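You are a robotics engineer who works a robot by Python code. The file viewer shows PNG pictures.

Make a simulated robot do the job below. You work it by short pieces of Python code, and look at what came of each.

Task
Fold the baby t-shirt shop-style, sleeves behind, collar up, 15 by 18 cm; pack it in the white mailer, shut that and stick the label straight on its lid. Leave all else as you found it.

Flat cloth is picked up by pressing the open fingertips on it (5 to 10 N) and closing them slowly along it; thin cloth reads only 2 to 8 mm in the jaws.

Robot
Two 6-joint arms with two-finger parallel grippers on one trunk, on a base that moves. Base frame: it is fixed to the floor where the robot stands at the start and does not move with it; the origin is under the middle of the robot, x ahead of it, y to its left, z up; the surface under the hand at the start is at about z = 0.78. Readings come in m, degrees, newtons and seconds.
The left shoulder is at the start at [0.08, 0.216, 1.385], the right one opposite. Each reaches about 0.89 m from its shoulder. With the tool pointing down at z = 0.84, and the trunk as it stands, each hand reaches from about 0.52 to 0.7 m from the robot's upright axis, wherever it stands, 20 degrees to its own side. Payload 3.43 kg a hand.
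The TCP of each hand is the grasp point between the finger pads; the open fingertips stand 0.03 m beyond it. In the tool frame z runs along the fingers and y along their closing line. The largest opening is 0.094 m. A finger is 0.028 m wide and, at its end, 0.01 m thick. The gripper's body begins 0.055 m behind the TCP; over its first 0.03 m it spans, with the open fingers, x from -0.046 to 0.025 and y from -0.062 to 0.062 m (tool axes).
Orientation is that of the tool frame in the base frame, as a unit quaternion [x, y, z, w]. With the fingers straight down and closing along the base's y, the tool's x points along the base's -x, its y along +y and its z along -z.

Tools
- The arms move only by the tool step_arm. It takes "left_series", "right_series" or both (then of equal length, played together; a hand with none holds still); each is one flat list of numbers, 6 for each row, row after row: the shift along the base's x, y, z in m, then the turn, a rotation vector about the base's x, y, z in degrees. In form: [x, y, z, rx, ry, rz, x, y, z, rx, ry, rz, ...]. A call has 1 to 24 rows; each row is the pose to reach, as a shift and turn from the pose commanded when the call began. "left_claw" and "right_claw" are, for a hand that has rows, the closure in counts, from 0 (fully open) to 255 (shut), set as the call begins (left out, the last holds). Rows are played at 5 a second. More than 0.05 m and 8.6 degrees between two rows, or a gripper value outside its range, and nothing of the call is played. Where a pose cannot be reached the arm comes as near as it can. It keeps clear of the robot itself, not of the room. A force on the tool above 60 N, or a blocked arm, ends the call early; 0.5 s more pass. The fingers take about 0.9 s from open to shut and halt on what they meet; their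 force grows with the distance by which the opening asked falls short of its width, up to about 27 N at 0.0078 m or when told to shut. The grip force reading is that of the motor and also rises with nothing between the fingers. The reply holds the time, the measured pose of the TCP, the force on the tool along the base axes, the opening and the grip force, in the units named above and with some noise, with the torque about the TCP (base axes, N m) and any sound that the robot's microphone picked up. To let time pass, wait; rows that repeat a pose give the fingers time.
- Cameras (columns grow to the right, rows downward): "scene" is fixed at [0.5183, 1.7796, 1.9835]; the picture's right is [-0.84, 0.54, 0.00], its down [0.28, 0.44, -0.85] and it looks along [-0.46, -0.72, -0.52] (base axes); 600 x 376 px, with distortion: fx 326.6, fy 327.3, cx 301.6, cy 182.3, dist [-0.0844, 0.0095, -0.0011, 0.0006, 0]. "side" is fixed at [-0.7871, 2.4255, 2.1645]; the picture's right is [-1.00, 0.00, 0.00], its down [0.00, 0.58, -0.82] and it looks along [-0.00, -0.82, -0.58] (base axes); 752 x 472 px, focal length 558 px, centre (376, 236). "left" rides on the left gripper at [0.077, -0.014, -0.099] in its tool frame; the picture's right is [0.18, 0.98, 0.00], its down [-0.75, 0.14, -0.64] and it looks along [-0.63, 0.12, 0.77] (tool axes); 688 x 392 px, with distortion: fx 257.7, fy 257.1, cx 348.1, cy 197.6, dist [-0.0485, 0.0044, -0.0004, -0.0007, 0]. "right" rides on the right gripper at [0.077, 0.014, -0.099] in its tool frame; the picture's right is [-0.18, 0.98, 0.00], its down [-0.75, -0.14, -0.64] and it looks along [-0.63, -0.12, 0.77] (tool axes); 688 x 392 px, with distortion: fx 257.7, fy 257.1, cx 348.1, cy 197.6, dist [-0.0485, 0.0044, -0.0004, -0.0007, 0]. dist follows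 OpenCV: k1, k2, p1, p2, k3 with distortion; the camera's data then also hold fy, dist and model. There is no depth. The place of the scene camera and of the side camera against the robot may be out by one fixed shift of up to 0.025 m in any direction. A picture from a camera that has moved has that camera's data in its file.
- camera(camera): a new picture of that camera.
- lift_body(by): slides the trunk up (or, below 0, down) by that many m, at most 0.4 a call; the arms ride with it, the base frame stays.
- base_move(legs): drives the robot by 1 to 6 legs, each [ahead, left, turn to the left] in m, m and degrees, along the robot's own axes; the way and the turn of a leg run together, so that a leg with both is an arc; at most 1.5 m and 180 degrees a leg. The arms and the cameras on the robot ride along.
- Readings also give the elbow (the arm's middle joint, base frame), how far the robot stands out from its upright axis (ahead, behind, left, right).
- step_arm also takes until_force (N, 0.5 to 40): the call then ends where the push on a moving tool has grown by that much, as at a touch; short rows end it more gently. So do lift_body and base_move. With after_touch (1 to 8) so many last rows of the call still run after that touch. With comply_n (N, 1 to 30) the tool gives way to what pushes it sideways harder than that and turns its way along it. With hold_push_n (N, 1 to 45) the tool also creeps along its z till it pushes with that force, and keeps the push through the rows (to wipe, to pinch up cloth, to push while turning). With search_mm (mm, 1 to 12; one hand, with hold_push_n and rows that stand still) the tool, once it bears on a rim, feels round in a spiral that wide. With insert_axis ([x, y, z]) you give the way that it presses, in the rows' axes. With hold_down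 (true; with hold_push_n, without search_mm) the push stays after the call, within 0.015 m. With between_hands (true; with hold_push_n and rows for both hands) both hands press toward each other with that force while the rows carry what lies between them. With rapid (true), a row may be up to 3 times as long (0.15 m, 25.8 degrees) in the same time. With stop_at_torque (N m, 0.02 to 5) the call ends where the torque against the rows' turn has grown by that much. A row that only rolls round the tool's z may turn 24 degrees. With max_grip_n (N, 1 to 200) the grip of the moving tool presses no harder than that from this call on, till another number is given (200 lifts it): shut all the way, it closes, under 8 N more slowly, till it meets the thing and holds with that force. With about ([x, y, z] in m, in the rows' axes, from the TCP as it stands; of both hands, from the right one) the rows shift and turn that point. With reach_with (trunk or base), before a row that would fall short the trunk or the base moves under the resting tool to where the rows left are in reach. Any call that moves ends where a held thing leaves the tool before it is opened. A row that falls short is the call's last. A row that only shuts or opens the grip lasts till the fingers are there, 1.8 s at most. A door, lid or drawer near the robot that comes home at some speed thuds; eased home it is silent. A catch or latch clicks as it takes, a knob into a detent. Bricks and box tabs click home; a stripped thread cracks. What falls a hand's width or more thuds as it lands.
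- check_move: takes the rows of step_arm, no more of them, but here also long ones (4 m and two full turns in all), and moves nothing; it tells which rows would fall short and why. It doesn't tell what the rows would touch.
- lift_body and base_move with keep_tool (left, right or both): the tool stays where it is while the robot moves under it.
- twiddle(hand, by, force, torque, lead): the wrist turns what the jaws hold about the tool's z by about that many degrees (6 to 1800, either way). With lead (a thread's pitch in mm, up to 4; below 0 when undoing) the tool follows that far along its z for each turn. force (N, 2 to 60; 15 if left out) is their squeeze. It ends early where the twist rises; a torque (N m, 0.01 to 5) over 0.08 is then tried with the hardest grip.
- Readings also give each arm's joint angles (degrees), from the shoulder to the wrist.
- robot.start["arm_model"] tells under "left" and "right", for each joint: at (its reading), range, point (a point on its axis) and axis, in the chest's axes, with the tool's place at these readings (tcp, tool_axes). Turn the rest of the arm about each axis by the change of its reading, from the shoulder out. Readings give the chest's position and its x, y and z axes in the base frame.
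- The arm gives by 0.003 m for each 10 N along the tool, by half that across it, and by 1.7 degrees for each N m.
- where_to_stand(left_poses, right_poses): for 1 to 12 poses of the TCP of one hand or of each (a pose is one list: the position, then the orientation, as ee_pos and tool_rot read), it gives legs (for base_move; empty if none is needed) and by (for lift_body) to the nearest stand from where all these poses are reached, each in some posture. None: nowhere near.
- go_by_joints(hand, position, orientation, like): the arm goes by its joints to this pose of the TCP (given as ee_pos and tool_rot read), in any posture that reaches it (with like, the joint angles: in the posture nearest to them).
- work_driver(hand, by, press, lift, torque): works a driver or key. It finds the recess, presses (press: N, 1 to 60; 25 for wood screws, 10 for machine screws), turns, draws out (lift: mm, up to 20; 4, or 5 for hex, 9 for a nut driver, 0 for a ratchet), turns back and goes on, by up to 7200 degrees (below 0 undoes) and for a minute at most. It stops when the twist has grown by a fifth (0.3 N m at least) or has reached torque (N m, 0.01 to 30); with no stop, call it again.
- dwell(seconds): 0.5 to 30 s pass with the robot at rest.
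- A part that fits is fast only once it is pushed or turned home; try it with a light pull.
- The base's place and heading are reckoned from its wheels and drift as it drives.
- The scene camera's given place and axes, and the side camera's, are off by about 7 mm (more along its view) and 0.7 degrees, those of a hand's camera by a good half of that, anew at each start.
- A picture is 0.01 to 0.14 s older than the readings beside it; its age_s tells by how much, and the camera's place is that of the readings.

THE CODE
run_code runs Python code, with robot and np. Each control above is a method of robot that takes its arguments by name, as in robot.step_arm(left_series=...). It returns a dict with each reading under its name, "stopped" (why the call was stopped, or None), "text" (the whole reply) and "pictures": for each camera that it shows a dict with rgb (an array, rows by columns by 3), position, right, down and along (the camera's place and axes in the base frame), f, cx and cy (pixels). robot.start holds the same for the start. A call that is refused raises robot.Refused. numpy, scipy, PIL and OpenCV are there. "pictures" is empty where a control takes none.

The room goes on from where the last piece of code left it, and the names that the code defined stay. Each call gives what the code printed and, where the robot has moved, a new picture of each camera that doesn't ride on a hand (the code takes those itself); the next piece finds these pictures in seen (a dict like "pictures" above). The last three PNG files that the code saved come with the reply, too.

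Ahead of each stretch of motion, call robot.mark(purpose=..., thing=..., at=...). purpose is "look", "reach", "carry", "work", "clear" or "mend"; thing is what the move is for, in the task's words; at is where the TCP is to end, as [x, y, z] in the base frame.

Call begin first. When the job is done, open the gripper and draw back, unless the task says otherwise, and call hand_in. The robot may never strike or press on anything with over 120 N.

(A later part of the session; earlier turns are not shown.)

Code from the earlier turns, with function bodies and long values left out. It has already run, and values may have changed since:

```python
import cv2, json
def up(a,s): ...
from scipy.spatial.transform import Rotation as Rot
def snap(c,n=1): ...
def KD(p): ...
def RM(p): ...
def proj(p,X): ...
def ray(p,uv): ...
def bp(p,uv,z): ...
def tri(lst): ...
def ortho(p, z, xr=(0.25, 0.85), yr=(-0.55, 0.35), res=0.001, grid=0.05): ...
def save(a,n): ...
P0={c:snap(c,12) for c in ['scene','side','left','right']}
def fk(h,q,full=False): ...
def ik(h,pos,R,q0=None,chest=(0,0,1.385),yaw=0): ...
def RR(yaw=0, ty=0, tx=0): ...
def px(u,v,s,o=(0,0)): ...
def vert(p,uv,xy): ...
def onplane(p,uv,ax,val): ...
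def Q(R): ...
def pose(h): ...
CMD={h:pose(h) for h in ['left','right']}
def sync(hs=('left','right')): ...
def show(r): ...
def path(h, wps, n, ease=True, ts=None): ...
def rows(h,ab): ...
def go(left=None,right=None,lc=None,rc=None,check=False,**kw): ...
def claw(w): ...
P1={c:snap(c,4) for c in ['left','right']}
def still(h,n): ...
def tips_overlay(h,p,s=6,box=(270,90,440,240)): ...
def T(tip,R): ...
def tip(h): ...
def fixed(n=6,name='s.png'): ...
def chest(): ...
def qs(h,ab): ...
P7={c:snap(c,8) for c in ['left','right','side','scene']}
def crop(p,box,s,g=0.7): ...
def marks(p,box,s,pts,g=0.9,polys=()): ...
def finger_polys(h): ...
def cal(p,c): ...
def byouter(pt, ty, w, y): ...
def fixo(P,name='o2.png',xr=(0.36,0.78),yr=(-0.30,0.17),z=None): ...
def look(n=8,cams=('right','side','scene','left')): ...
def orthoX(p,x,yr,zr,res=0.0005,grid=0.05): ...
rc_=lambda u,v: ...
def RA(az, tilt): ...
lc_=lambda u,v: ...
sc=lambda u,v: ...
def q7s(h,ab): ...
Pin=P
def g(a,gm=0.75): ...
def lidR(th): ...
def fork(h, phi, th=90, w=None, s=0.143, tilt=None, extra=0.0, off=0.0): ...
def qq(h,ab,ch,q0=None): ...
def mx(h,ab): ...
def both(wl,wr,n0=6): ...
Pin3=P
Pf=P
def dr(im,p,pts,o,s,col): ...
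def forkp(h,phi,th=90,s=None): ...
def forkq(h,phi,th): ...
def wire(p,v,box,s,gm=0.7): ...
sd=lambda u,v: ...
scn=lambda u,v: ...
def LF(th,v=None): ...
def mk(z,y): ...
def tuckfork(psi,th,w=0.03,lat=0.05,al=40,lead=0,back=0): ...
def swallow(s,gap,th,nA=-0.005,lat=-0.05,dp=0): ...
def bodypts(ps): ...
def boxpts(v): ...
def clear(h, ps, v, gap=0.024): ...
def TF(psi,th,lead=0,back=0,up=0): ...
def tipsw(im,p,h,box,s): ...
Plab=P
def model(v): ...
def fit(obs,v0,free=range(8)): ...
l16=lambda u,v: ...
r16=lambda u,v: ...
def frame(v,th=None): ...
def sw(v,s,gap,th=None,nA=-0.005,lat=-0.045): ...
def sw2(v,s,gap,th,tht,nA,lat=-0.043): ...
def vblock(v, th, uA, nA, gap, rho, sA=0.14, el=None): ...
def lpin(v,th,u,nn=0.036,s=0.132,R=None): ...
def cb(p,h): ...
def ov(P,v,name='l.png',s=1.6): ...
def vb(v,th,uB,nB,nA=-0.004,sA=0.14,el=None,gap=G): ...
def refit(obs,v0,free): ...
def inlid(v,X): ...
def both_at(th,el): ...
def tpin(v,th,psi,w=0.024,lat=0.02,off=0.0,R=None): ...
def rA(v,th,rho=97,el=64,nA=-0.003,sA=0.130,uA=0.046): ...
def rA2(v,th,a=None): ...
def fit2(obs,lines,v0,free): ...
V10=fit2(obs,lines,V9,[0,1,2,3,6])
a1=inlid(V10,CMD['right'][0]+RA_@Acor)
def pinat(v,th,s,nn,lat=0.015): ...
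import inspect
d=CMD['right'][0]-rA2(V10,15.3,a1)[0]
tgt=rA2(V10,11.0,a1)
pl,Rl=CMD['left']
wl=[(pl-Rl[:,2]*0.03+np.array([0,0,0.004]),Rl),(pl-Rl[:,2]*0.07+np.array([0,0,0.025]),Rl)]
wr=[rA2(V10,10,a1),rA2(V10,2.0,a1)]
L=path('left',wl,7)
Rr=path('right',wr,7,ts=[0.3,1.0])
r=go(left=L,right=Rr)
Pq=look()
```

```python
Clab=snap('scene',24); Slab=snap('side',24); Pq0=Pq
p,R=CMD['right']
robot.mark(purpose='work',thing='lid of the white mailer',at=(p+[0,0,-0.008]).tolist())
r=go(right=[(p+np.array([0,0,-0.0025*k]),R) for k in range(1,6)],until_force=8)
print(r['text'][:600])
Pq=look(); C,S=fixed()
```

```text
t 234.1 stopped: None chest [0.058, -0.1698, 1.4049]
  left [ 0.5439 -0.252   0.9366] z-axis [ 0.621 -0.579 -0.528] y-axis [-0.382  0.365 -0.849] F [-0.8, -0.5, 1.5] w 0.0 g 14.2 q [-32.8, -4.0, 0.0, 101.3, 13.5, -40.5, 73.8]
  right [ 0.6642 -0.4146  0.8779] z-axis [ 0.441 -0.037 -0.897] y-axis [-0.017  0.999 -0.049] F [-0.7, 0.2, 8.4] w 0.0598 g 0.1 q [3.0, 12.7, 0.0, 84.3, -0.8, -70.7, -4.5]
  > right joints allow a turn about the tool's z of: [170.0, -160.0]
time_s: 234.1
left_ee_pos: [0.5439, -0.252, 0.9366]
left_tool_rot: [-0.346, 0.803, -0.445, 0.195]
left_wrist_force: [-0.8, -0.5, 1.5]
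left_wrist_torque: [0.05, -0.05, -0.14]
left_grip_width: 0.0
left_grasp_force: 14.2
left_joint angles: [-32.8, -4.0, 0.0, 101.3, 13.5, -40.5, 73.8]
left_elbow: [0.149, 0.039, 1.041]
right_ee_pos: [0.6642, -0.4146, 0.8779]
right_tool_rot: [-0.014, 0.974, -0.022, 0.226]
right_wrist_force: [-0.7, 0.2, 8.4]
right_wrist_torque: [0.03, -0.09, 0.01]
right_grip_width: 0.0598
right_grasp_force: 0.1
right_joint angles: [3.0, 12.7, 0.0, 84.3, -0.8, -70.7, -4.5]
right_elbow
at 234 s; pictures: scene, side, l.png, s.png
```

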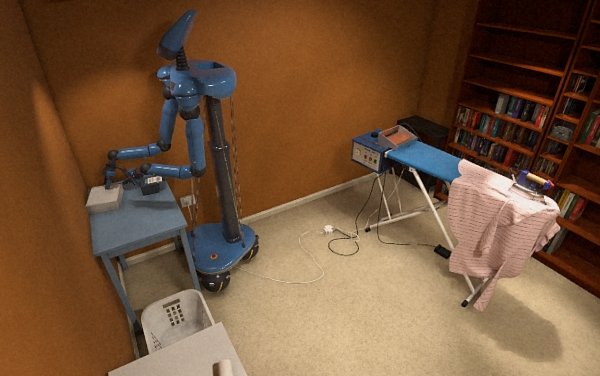

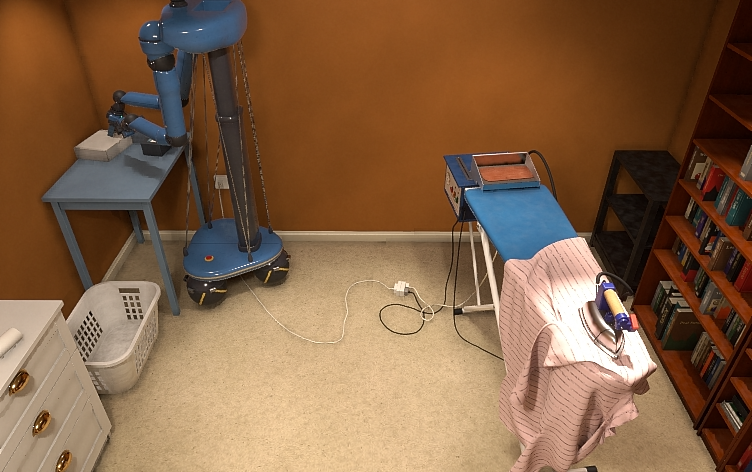

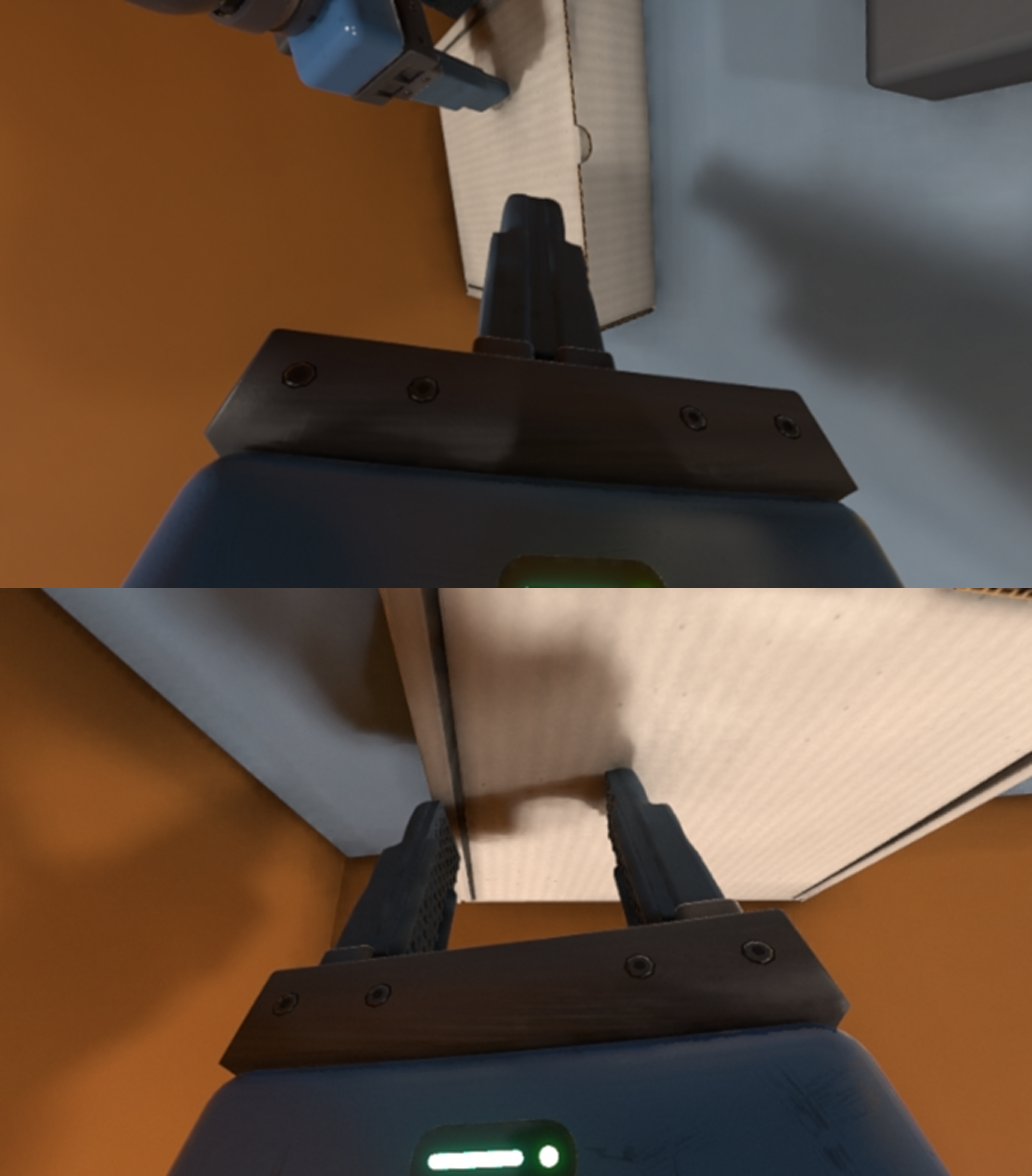

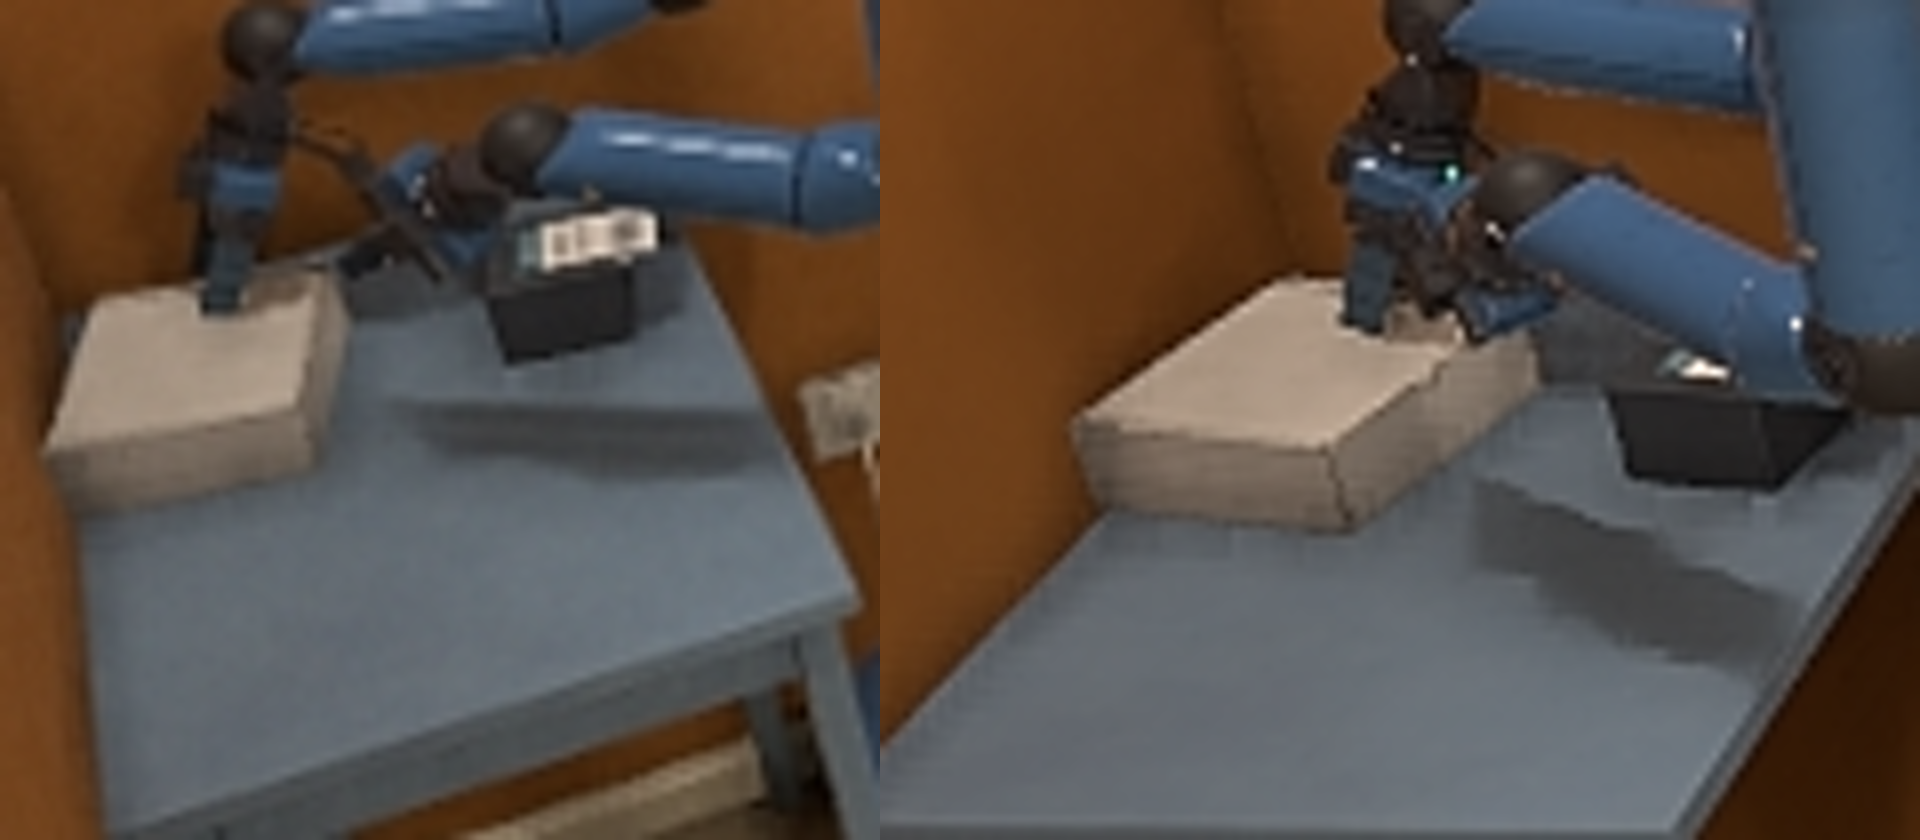

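```python
ims=[]
for nm,p,h in [('Plab',Plab['left'],'left'),('Pin3',Pin3['left'],'left'),('Pin',Pin['left'],'left'),('Pf',Pf['left'],'left'),('P0',P0['right'],'right'),('P1',P1['right'],'right')]:
    q=cb(p,h); print(nm,np.round(q['position'],3))
    im=ortho(q,0.856,(0.29,0.51),(-0.43,-0.23),0.0004,0.02); cv2.putText(im,nm,(200,540),0,0.8,(255,255,0),2); ims.append(im)
save(np.vstack([np.hstack(ims[:3]),np.hstack(ims[3:])]),'a.png')
save(crop(Plab['left'],(0,0,688,392),2.4,0.8),'b.png')
```

```text
Plab [ 0.65  -0.215  1.222]
Pin3 [ 0.544 -0.002  1.067]
Pin [0.439 0.073 0.98 ]
Pf [ 0.73  -0.133  1.117]
P0 [ 0.344 -0.44   0.991]
P1 [ 0.345 -0.367  1.011]
at 234 s; pictures: a.png, b.png
```

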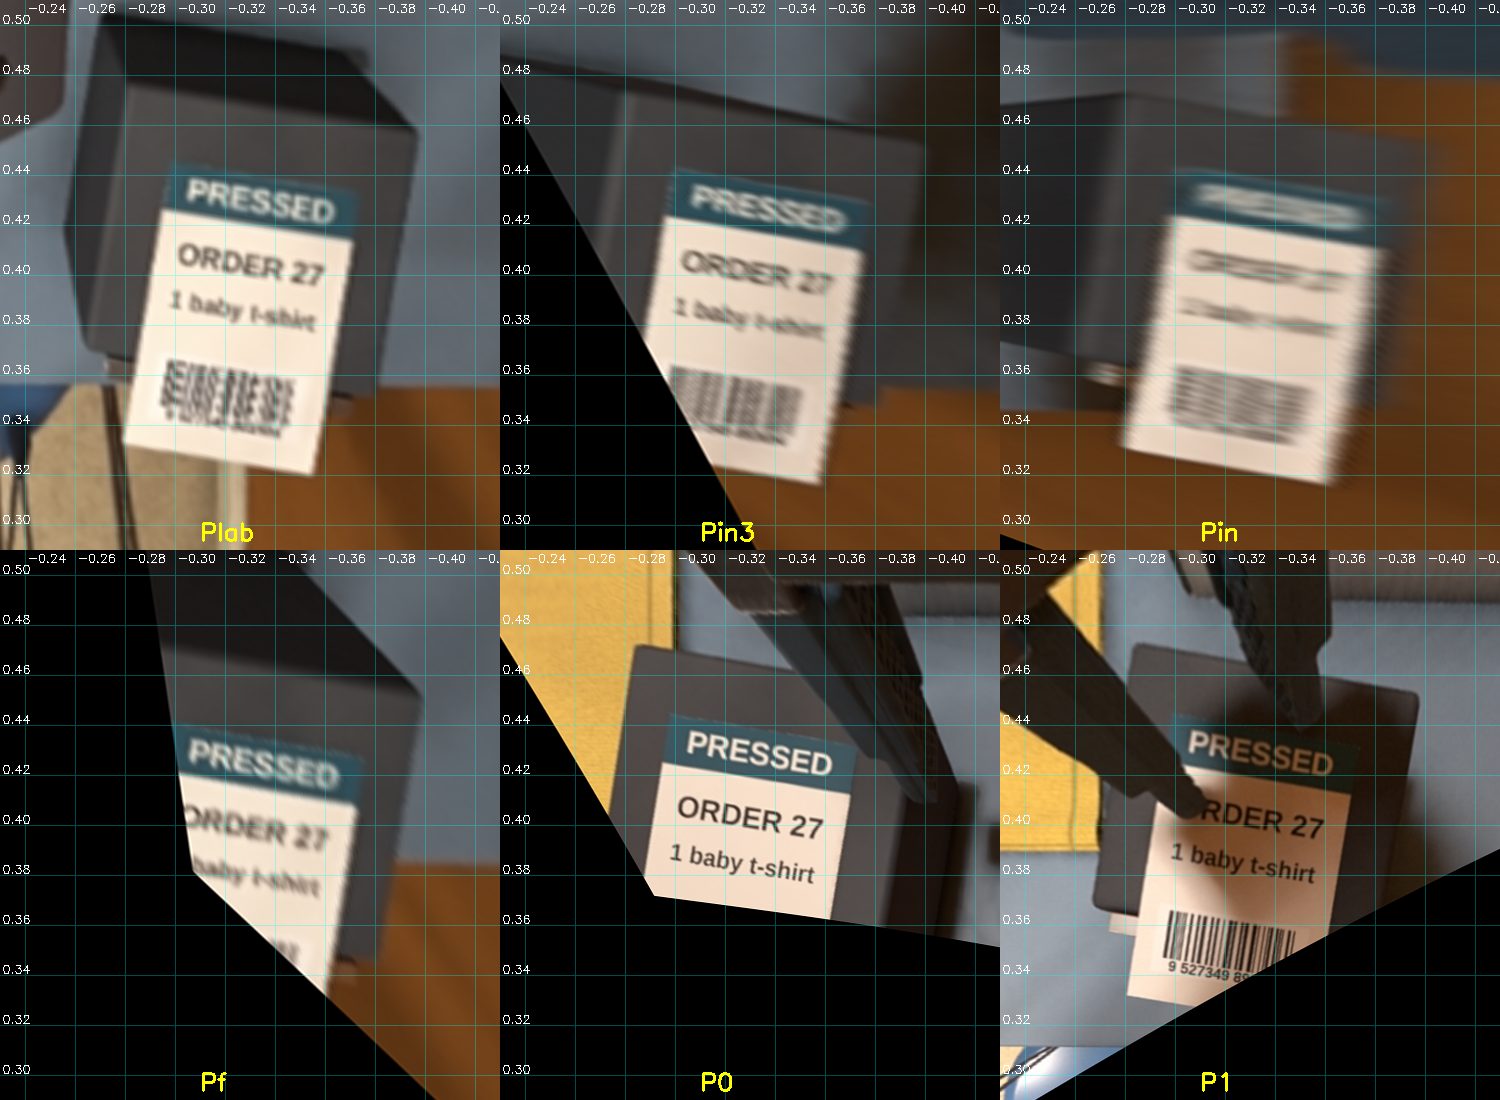

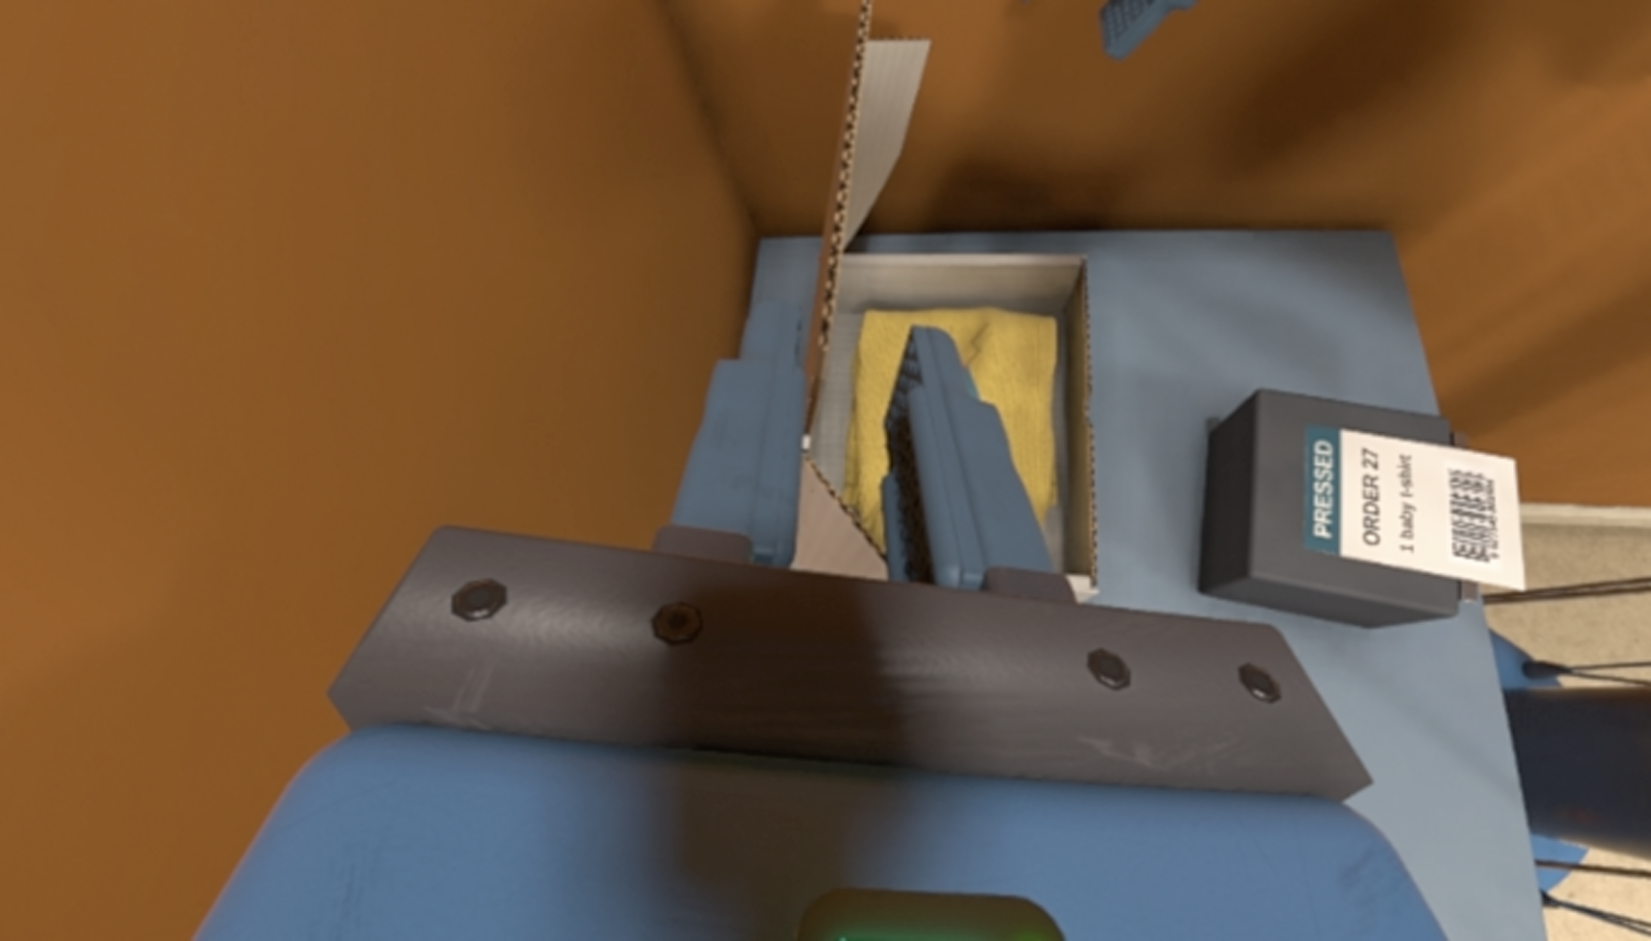

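```python
def RL(az,dn):
    a,b=np.radians([az,dn]); z=np.array([np.cos(a)*np.cos(b),np.sin(a)*np.cos(b),-np.sin(b)]); x=np.array([np.sin(a),-np.cos(a),0]); return np.c_[x,np.cross(z,x),z]
print(RL(-43,32).round(3), chest())
pk=T([0.346,-0.3207,0.856],RL(-9.2,0)); pre=T([0.30,-0.313,0.856],RL(-9.2,0)); pl_=T([0.664,-0.323,0.862],RL(-12,17))
def RS(az,tilt,roll):
    return RA(az,tilt)@Rot.from_euler('z',roll,degrees=True).as_matrix()
for back in (0.08,0.12,0.16,0.2):
  for dz in (0,-0.06,-0.12):
    ch=chest(); 
    try: c2=(ch[0]+np.array([-back,0,dz]),ch[1])
    except Exception as e: print(e); break
    pr=T([0.742,-0.339,0.846],RS(0,30,0))
    print(back,dz,qq('left',[pre,pk,pl_],c2),qq('right',[pr],c2))
def P7(ps): return list(ps[0])+list(Rot.from_matrix(ps[1]).as_quat())
print(robot.where_to_stand(left_poses=[P7(pre),P7(pk)])['text'])
print(robot.where_to_stand(left_poses=[P7(pre),P7(pk),P7(pl_)])['text'])
```

```text
[[-0.682 -0.388  0.62 ]
 [-0.731  0.361 -0.578]
 [ 0.    -0.848 -0.53 ]] [ 0.058  -0.1698  1.4049]
Traceback (most recent call last):
  File "code133", line 13, in <module>
    print(back,dz,qq('left',[pre,pk,pl_],c2),qq('right',[pr],c2))
                  ~~^^^^^^^^^^^^^^^^^^^^^^^^
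  File "code83", line 18, in qq
    q,e=ik(h,p,R,q,ch); o.append((int(q[3]),int(q[4]),int(q[5]),int(q[6]),round(e,1)))
        ~~^^^^^^^^^^^^
  File "code3", line 17, in ik
    Rz=Rot.from_euler('z',-yaw,degrees=True).as_matrix(); pos=Rz@(np.array(pos)-np.array(chest)); R=Rz@R
                                                                                ~~~~~~~~^^^^^^^
ValueError: setting an array element with a sequence. The requested array has an inhomogeneous shape after 1 dimensions. The detected shape was (2,) + inhomogeneous part.
at 234 s; pictures: none, as the robot has not moved
```

```python
for back in (0.08,0.12,0.16,0.2):
  for dz in (0,-0.06,-0.12):
    c2=chest()+np.array([-back,0,dz])
    pr=T([0.742,-0.339,0.846],RS(0,30,0))
    print(back,dz,qq('left',[pre,pk,pl_],c2),qq('right',[pr],c2))
def P7(ps): return [float(x) for x in ps[0]]+[float(x) for x in Rot.from_matrix(ps[1]).as_quat()]
print(robot.where_to_stand(left_poses=[P7(pre),P7(pk)])['text'])
print(robot.where_to_stand(left_poses=[P7(pre),P7(pk),P7(pl_)])['text'])
```

```text
0.08 0 [(55, 84, 80, 30, 0.0), (52, 80, 73, 32, 0.0), (12, 59, 30, 43, 6.5)] [(35, -3, -46, 6, 0.0)]
0.08 -0.06 [(74, 86, 79, 16, 0.0), (72, 84, 71, 17, 0.0), (47, 100, 26, -2, 0.0)] [(53, -2, -61, 5, 0.0)]
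0.08 -0.12 [(89, 89, 79, 5, 0.0), (87, 88, 71, 5, 0.0), (64, 122, 31, -27, 0.0)] [(64, -2, -71, 4, 0.0)]
0.12 0 [(54, 80, 74, 31, 0.0), (50, 76, 68, 33, 0.0), (12, 58, 24, 41, 27.2)] [(12, -3, -33, 6, 18.8)]
0.12 -0.06 [(74, 84, 72, 17, 0.0), (70, 82, 65, 18, 0.0), (29, 82, 24, 15, 0.0)] [(29, -2, -49, 5, 0.0)]
0.12 -0.12 [(95, -83, -71, 171, 29.5), (92, -83, -63, 171, 27.9), (53, -62, -27, 157, 0.0)] [(47, -2, -64, 4, 0.0)]
0.16 0 [(52, 76, 68, 33, 0.0), (46, 71, 63, 36, 0.0), (12, 59, 19, 39, 50.2)] [(12, -3, -31, 5, 50.2)]
0.16 -0.06 [(72, 82, 66, 18, 0.0), (68, 79, 59, 20, 0.0), (12, 65, 21, 33, 16.6)] [(12, -2, -38, 5, 25.0)]
0.16 -0.12 [(94, -83, -64, 171, 27.9), (90, -83, -57, 171, 26.7), (36, -75, -22, 171, 0.0)] [(12, -2, -45, 5, 5.0)]
0.2 0 [(49, 72, 63, 35, 0.0), (40, 66, 59, 40, 0.0), (12, 62, 15, 35, 75.2)] [(12, -2, -28, 5, 82.3)]
0.2 -0.06 [(70, 79, 60, 19, 0.0), (64, 76, 54, 22, 0.0), (12, 67, 16, 29, 42.2)] [(12, -2, -34, 5, 57.2)]
0.2 -0.12 [(91, -83, -57, 171, 26.5), (87, -82, -51, 171, 26.0), (25, -76, -17, 171, 17.5)] [(12, -2, -41, 5, 36.9)]
legs: [[-0.225, -0.075, 0.0]]
by: -0.1
legs: [[-0.225, -0.075, 0.0], [0.0, 0.0, -15.0]]
by: -0.3
at 234 s; pictures: scene, side
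```

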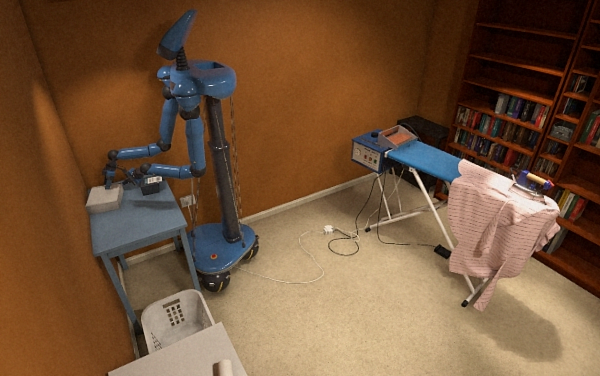

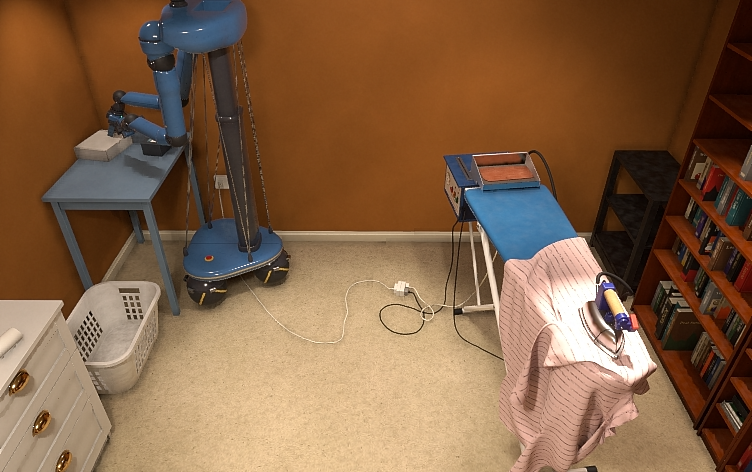

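```python
for az in (-9.2,-20,-30):
  for back in (0.10,0.14,0.18,0.22):
    sh=np.array([back,0,0])
    a=T(np.array([0.305,-0.314,0.856])+sh,RL(az,0)); b=T(np.array([0.346,-0.3207,0.856])+sh,RL(az,0))
    t=robot.check_move(left_series=rows('left',[a,b]))['text']
    print(az,back,t[:230].replace('\n',' | '),qq('left',[a,b],chest()))
```

```text
-9.2 0.1 left hand would fall short: row 1, 2 (row 1: joint 6 at its end (1 is at the shoulder); short by 0.095 m and 22.0 degrees; no clear posture reaches the last pose from here; it does with the base -0.071 m ahead and -0.071 to the le [(54, 82, 76, 30, 0.0), (51, 78, 71, 32, 0.0)]
-9.2 0.14 left hand would fall short: row 1, 2 (row 1: joint 6 at its end (1 is at the shoulder); short by 0.077 m and 21.0 degrees; no clear posture reaches the last pose from here; it does with the base -0.071 m ahead and -0.071 to the le [(53, 78, 70, 32, 0.0), (48, 73, 65, 35, 0.0)]
-9.2 0.18 left hand would fall short: row 1, 2 (row 1: joint 6 at its end (1 is at the shoulder); short by 0.062 m and 21.0 degrees; no clear posture reaches the last pose from here; it does with the base 0.0 m ahead and -0.1 to the left; i [(50, 74, 65, 34, 0.0), (43, 69, 61, 38, 0.0)]
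-9.2 0.22 left hand would fall short: row 1, 2 (row 1: joint 6 at its end (1 is at the shoulder); short by 0.05 m and 21.0 degrees; no clear posture reaches the last pose from here; it does with the base 0.0 m ahead and -0.1 to the left; it [(45, 69, 61, 37, 0.0), (36, 63, 58, 43, 0.0)]
-20 0.1 left hand would fall short: row 1, 2 (row 1: joint 6 at its end (1 is at the shoulder); short by 0.088 m and 19.0 degrees; no clear posture reaches the last pose from here; it does with the base -0.071 m ahead and -0.071 to the le [(63, 74, 64, 32, 0.0), (60, 69, 58, 34, 0.0)]
-20 0.14 left hand would fall short: row 1, 2 (row 1: joint 6 at its end (1 is at the shoulder); short by 0.072 m and 18.0 degrees; no clear posture reaches the last pose from here; it does with the base -0.071 m ahead and -0.071 to the le [(61, 69, 58, 34, 0.0), (57, 64, 52, 38, 0.0)]
-20 0.18 left hand would fall short: row 1, 2 (row 1: joint 6 at its end (1 is at the shoulder); short by 0.057 m and 18.0 degrees; the last pose is in reach with the trunk moved by -0.05 m; with reach_with the robot looks for a place from [(58, 64, 52, 38, 0.0), (53, 58, 48, 42, 0.0)]
-20 0.22 left hand would fall short: row 1, 2 (row 1: joint 6 at its end (1 is at the shoulder); short by 0.046 m and 17.0 degrees; another posture of the arm reaches the last pose; with reach_with the robot looks for a place from which th [(54, 58, 47, 42, 0.0), (47, 51, 45, 48, 0.0)]
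-30 0.1 left hand would fall short: row 1, 2 (row 1: joint 6 at its end (1 is at the shoulder); short by 0.084 m and 16.0 degrees; no clear posture reaches the last pose from here; it does with the base -0.1 m ahead and 0.0 to the left; i [(68, 64, 51, 37, 0.0), (65, 57, 45, 42, 0.0)]
-30 0.14 left hand would fall short: row 1, 2 (row 1: joint 6 at its end (1 is at the shoulder); short by 0.067 m and 15.0 degrees; the last pose is in reach with the trunk moved by -0.05 m; with reach_with the robot looks for a place from [(66, 57, 45, 42, 0.0), (62, 49, 40, 47, 0.0)]
-30 0.18 left hand would fall short: row 1, 2 (row 1: joint 6 at its end (1 is at the shoulder); short by 0.053 m and 15.0 degrees; another posture of the arm reaches the last pose; with reach_with the robot looks for a place from which th [(63, 49, 40, 48, 0.0), (58, 41, 37, 54, 0.0)]
-30 0.22 left hand would fall short: row 1, 2 (row 1: the arm can't take that pose from this posture; short by 0.049 m and 17.0 degrees; another posture of the arm reaches the last pose; with reach_with the robot looks for a place from whi [(59, 40, 36, 55, 0.0), (52, 32, 35, 62, 0.0)]
at 234 s; pictures: scene, side
```

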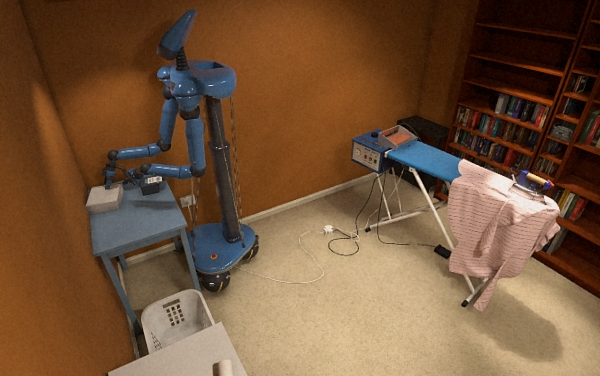

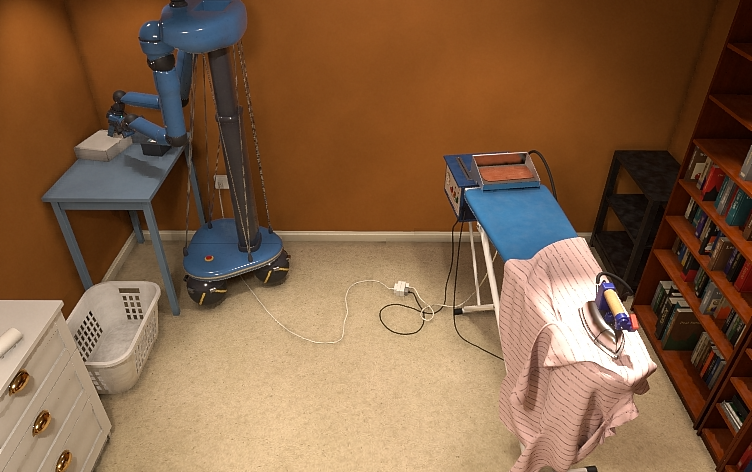

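```python
for az in (-9.2,-20,-30):
  for back in (0.14,0.18,0.22,0.26):
    o=[]
    for dz in (0,0.06,0.12):
        sh=np.array([back,0.02,dz])
        a=T(np.array([0.305,-0.314,0.856])+sh,RL(az,0)); b=T(np.array([0.346,-0.3207,0.856])+sh,RL(az,0))
        o.append(robot.where_to_stand(left_poses=[P7(a),P7(b)])['text'].replace('\n',' '))
    print(az,back,o)
print({k:(v if k!='joints' else None) for k,v in robot.start['arm_model']['left'].items()} if isinstance(robot.start['arm_model']['left'],dict) else robot.start['arm_model']['left'])
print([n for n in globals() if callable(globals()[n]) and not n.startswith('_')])
```

```text
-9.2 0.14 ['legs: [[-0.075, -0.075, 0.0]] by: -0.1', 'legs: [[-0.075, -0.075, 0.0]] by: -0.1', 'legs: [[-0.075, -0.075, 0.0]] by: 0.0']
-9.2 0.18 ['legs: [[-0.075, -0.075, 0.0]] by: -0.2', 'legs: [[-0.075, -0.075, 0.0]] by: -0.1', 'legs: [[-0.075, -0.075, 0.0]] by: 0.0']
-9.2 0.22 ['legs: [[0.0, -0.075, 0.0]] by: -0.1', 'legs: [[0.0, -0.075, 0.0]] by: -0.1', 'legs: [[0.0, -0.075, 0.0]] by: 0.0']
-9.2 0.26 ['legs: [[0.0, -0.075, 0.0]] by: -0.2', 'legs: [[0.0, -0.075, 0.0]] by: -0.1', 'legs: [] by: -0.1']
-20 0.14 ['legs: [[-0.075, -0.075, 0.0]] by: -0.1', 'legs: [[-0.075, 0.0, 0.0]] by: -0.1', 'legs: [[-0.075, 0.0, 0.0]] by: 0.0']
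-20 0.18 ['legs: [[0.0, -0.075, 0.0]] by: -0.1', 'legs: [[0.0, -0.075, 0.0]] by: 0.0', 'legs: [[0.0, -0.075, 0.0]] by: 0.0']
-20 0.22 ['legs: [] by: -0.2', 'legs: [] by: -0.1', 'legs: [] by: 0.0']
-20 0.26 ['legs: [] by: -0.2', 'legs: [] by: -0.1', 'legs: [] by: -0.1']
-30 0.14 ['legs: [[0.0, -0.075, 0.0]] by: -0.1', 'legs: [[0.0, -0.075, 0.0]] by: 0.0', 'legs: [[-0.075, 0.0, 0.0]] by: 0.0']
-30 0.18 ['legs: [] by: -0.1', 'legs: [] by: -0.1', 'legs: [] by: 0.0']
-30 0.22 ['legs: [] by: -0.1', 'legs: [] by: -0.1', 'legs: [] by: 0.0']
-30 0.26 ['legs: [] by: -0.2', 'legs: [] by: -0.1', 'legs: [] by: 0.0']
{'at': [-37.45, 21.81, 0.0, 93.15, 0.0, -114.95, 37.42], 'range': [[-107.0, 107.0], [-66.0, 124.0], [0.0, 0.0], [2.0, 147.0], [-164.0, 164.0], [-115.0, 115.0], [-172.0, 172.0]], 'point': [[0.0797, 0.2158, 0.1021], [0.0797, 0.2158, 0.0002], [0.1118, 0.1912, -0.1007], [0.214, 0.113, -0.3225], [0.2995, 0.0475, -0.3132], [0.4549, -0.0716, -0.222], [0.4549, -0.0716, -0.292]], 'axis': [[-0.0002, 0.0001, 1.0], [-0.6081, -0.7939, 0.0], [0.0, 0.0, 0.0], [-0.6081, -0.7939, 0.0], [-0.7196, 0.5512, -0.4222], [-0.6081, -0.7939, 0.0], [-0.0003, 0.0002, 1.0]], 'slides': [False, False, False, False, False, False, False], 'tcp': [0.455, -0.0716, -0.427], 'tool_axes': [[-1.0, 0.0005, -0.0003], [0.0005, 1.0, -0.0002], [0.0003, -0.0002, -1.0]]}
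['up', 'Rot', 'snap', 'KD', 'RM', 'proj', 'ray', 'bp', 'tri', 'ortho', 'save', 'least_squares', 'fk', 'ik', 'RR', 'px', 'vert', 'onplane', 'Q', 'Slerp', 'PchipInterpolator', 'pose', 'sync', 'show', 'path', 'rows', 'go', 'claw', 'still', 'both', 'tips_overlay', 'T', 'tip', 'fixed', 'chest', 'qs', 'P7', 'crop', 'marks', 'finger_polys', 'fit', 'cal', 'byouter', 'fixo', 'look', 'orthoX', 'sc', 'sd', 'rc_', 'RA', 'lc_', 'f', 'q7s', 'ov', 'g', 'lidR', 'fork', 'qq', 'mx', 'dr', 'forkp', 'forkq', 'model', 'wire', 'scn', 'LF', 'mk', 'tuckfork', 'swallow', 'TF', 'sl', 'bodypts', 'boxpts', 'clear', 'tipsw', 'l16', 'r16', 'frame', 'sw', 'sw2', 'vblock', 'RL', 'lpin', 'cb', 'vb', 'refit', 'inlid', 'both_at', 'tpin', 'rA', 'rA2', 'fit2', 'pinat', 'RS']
at 234 s; pictures: scene, side
```

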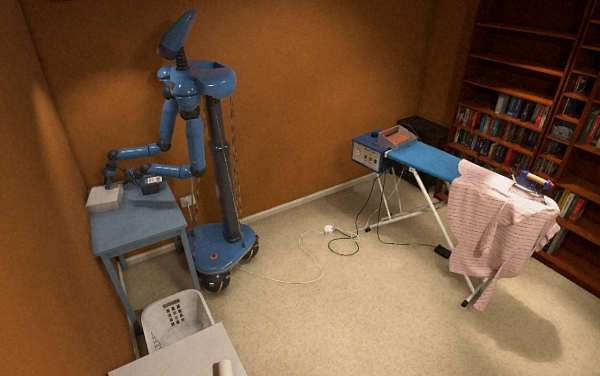

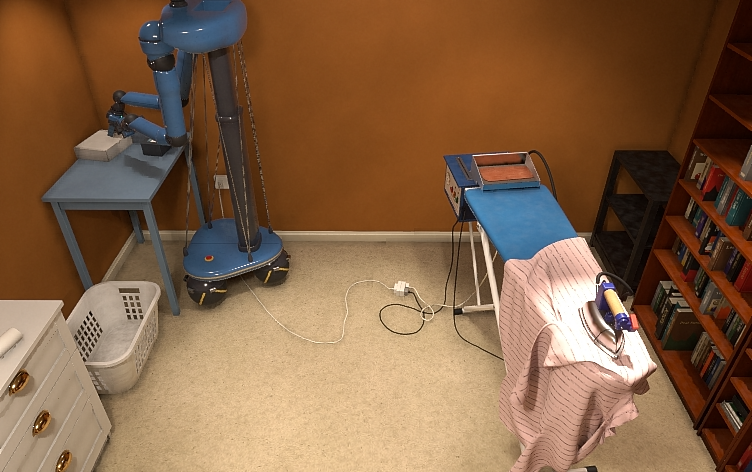

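```python
p,R=CMD['right']
Rp=RS(-8,28,0); 
for roll in (90,-90): print(roll, RS(-8,28,roll)[:,0].round(2))
roll=90 if RS(-8,28,90)[1,0]<0 else -90
RP=RS(-8,28,roll)
hov=T([0.75,-0.345,1.04],RP)
w=[(p+np.array([-0.002,0,0.025]),R),hov]
for n in range(10,25):
    ab=path('right',w,n)
    try:
        rw=np.array(rows('right',ab)).reshape(-1,6)
    except Exception as e: print(e); break
    Rs_=[R]+[a[1] for a in ab]; mxr=max(np.degrees(Rot.from_matrix(Rs_[i+1]@Rs_[i].T).magnitude()) for i in range(n))
    if mxr<8.3: break
print(n,mxr,qq('right',ab[::3]+[ab[-1]],chest()))
print([ (a[0]+a[1]@np.array([0.11,0.014,-0.1])).round(3).tolist() for a in ab[::3]+[ab[-1]]])
go(right=ab,check=True)
```

```text
90 [ 0.14  0.99 -0.  ]
-90 [-0.14 -0.99 -0.  ]
14 7.87878811709987 [(86, -1, -73, -4, 0.0), (94, -1, -82, -18, 0.0), (99, -3, -91, -40, 0.0), (98, -5, -96, -60, 0.0), (92, -6, -95, -74, 0.0), (91, -6, -94, -77, 0.0)]
[[0.52, -0.402, 0.932], [0.522, -0.427, 0.987], [0.546, -0.453, 1.058], [0.596, -0.459, 1.117], [0.649, -0.448, 1.145], [0.662, -0.444, 1.148]]
every row is in reach
at 234 s; pictures: scene, side
```

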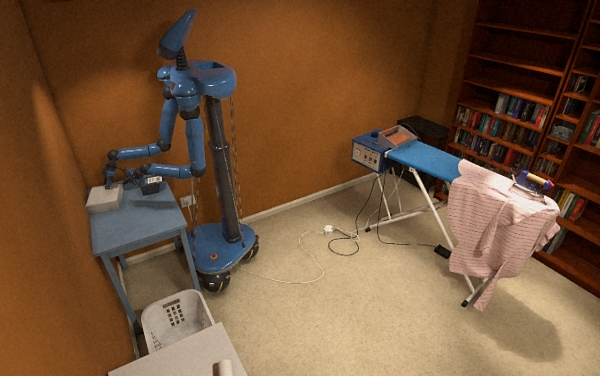

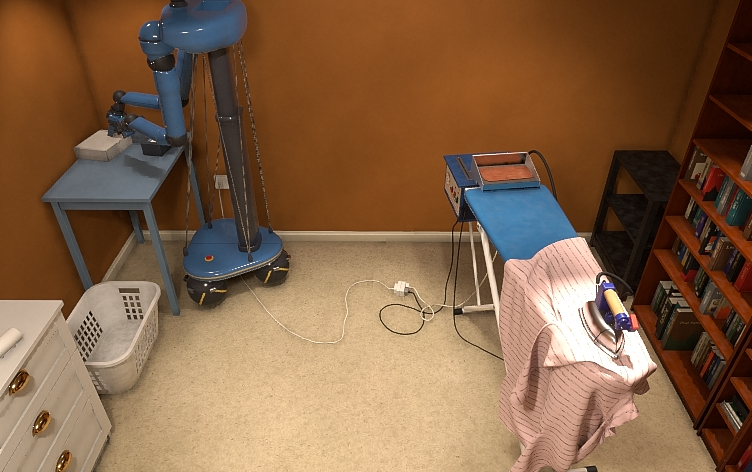

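```python
hov=T([0.74,-0.345,1.04],RP)
ab=path('right',[(p+np.array([-0.002,0,0.025]),R),hov],14)
robot.mark(purpose='clear',thing='lid of the white mailer',at=hov[0].tolist())
r=go(right=ab)
Pc=look(); C,S=fixed()
```

```text
t 237.4 stopped: None chest [0.0596, -0.1701, 1.4047]
  left [ 0.545  -0.2522  0.9359] z-axis [ 0.62  -0.578 -0.53 ] y-axis [-0.385  0.365 -0.848] F [-0.6, 1.3, 2.3] w 0.0 g 13.9 q [-32.8, -4.0, 0.0, 101.4, 13.5, -40.5, 73.8]
  right [ 0.7262 -0.3434  1.0666] z-axis [ 0.463 -0.067 -0.884] y-axis [-0.876  0.116 -0.468] F [-1.1, -0.4, -1.1] w 0.0598 g 0.0 q [-6.4, 29.0, 0.0, 94.1, -6.8, -95.9, -78.2]
  > right joints allow a turn about the tool's z of: [250.0, -90.0]
at 237 s; pictures: scene, side, l.png, s.png
```

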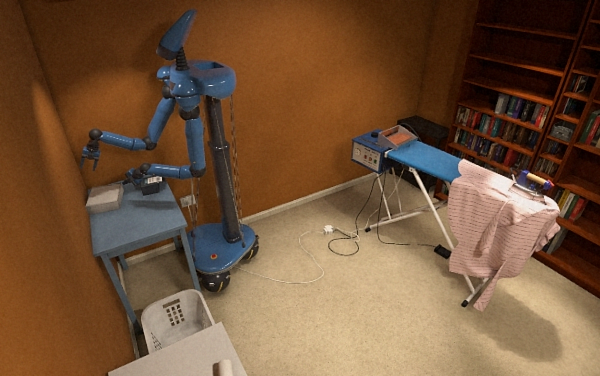

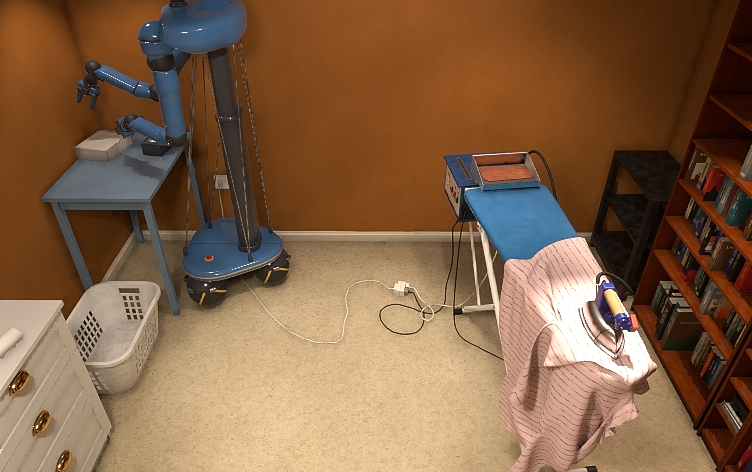

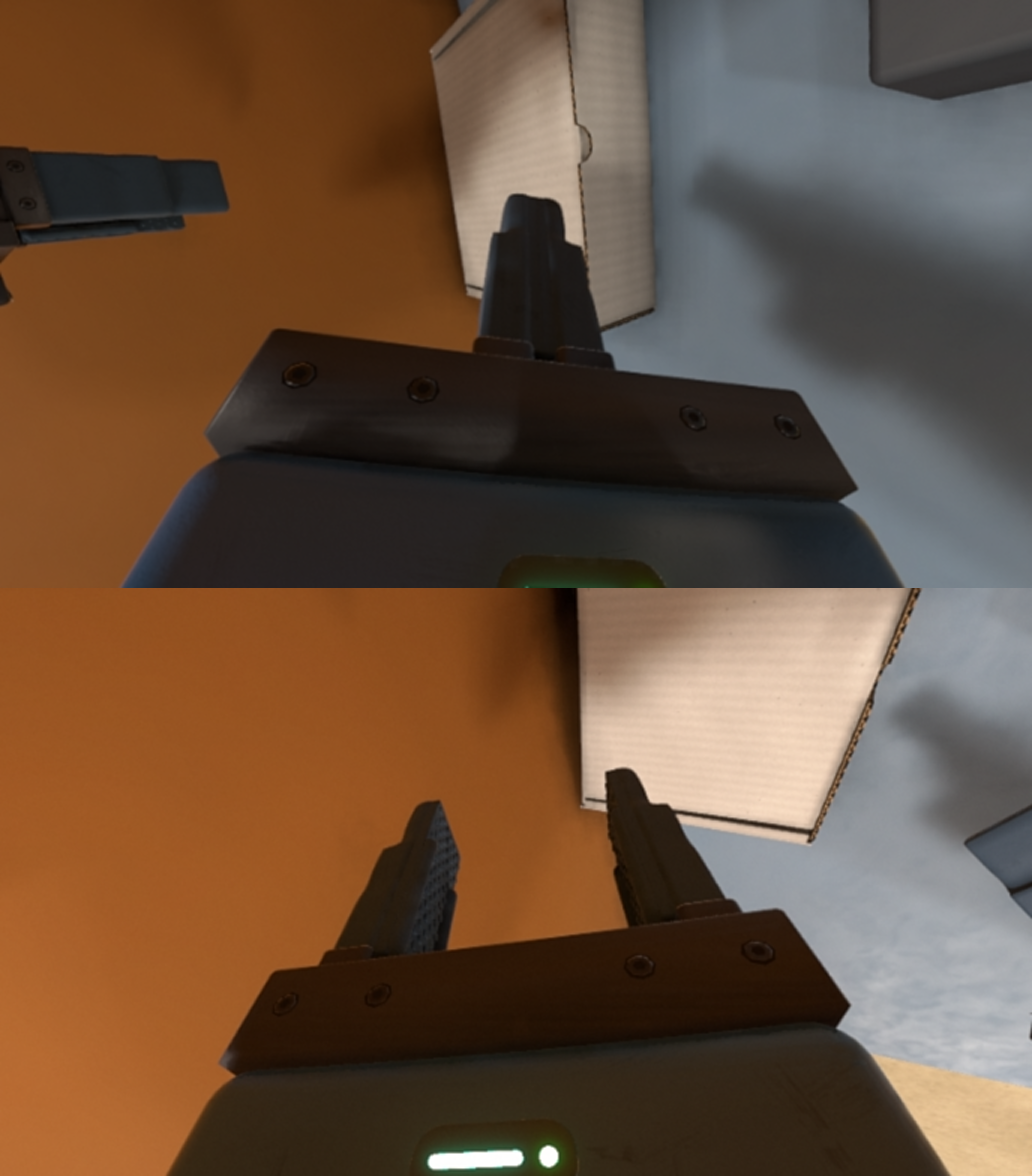

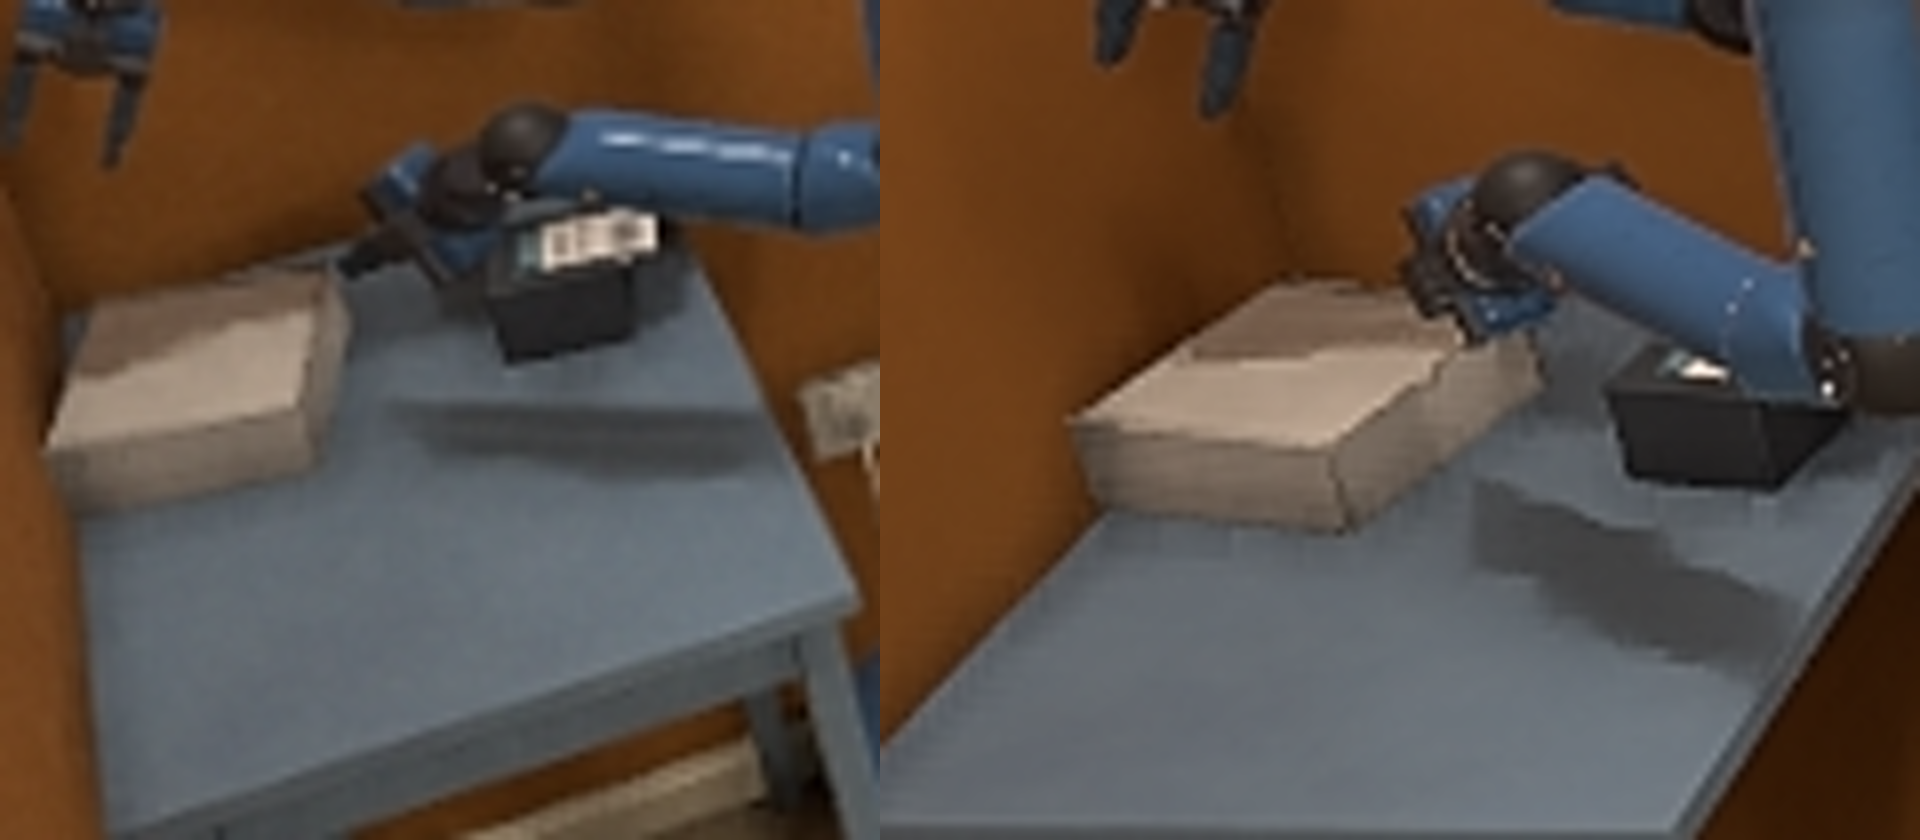

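```python
a=ortho(cb(Pc['right'],'right'),0.845,(0.55,0.85),(-0.5,-0.17),0.0004,0.02); b=ortho(cb(Pc['left'],'left'),0.845,(0.55,0.85),(-0.5,-0.17),0.0004,0.02)
save(np.hstack([a,b]),'a.png')
```

```text
at 237 s; pictures: a.png
```

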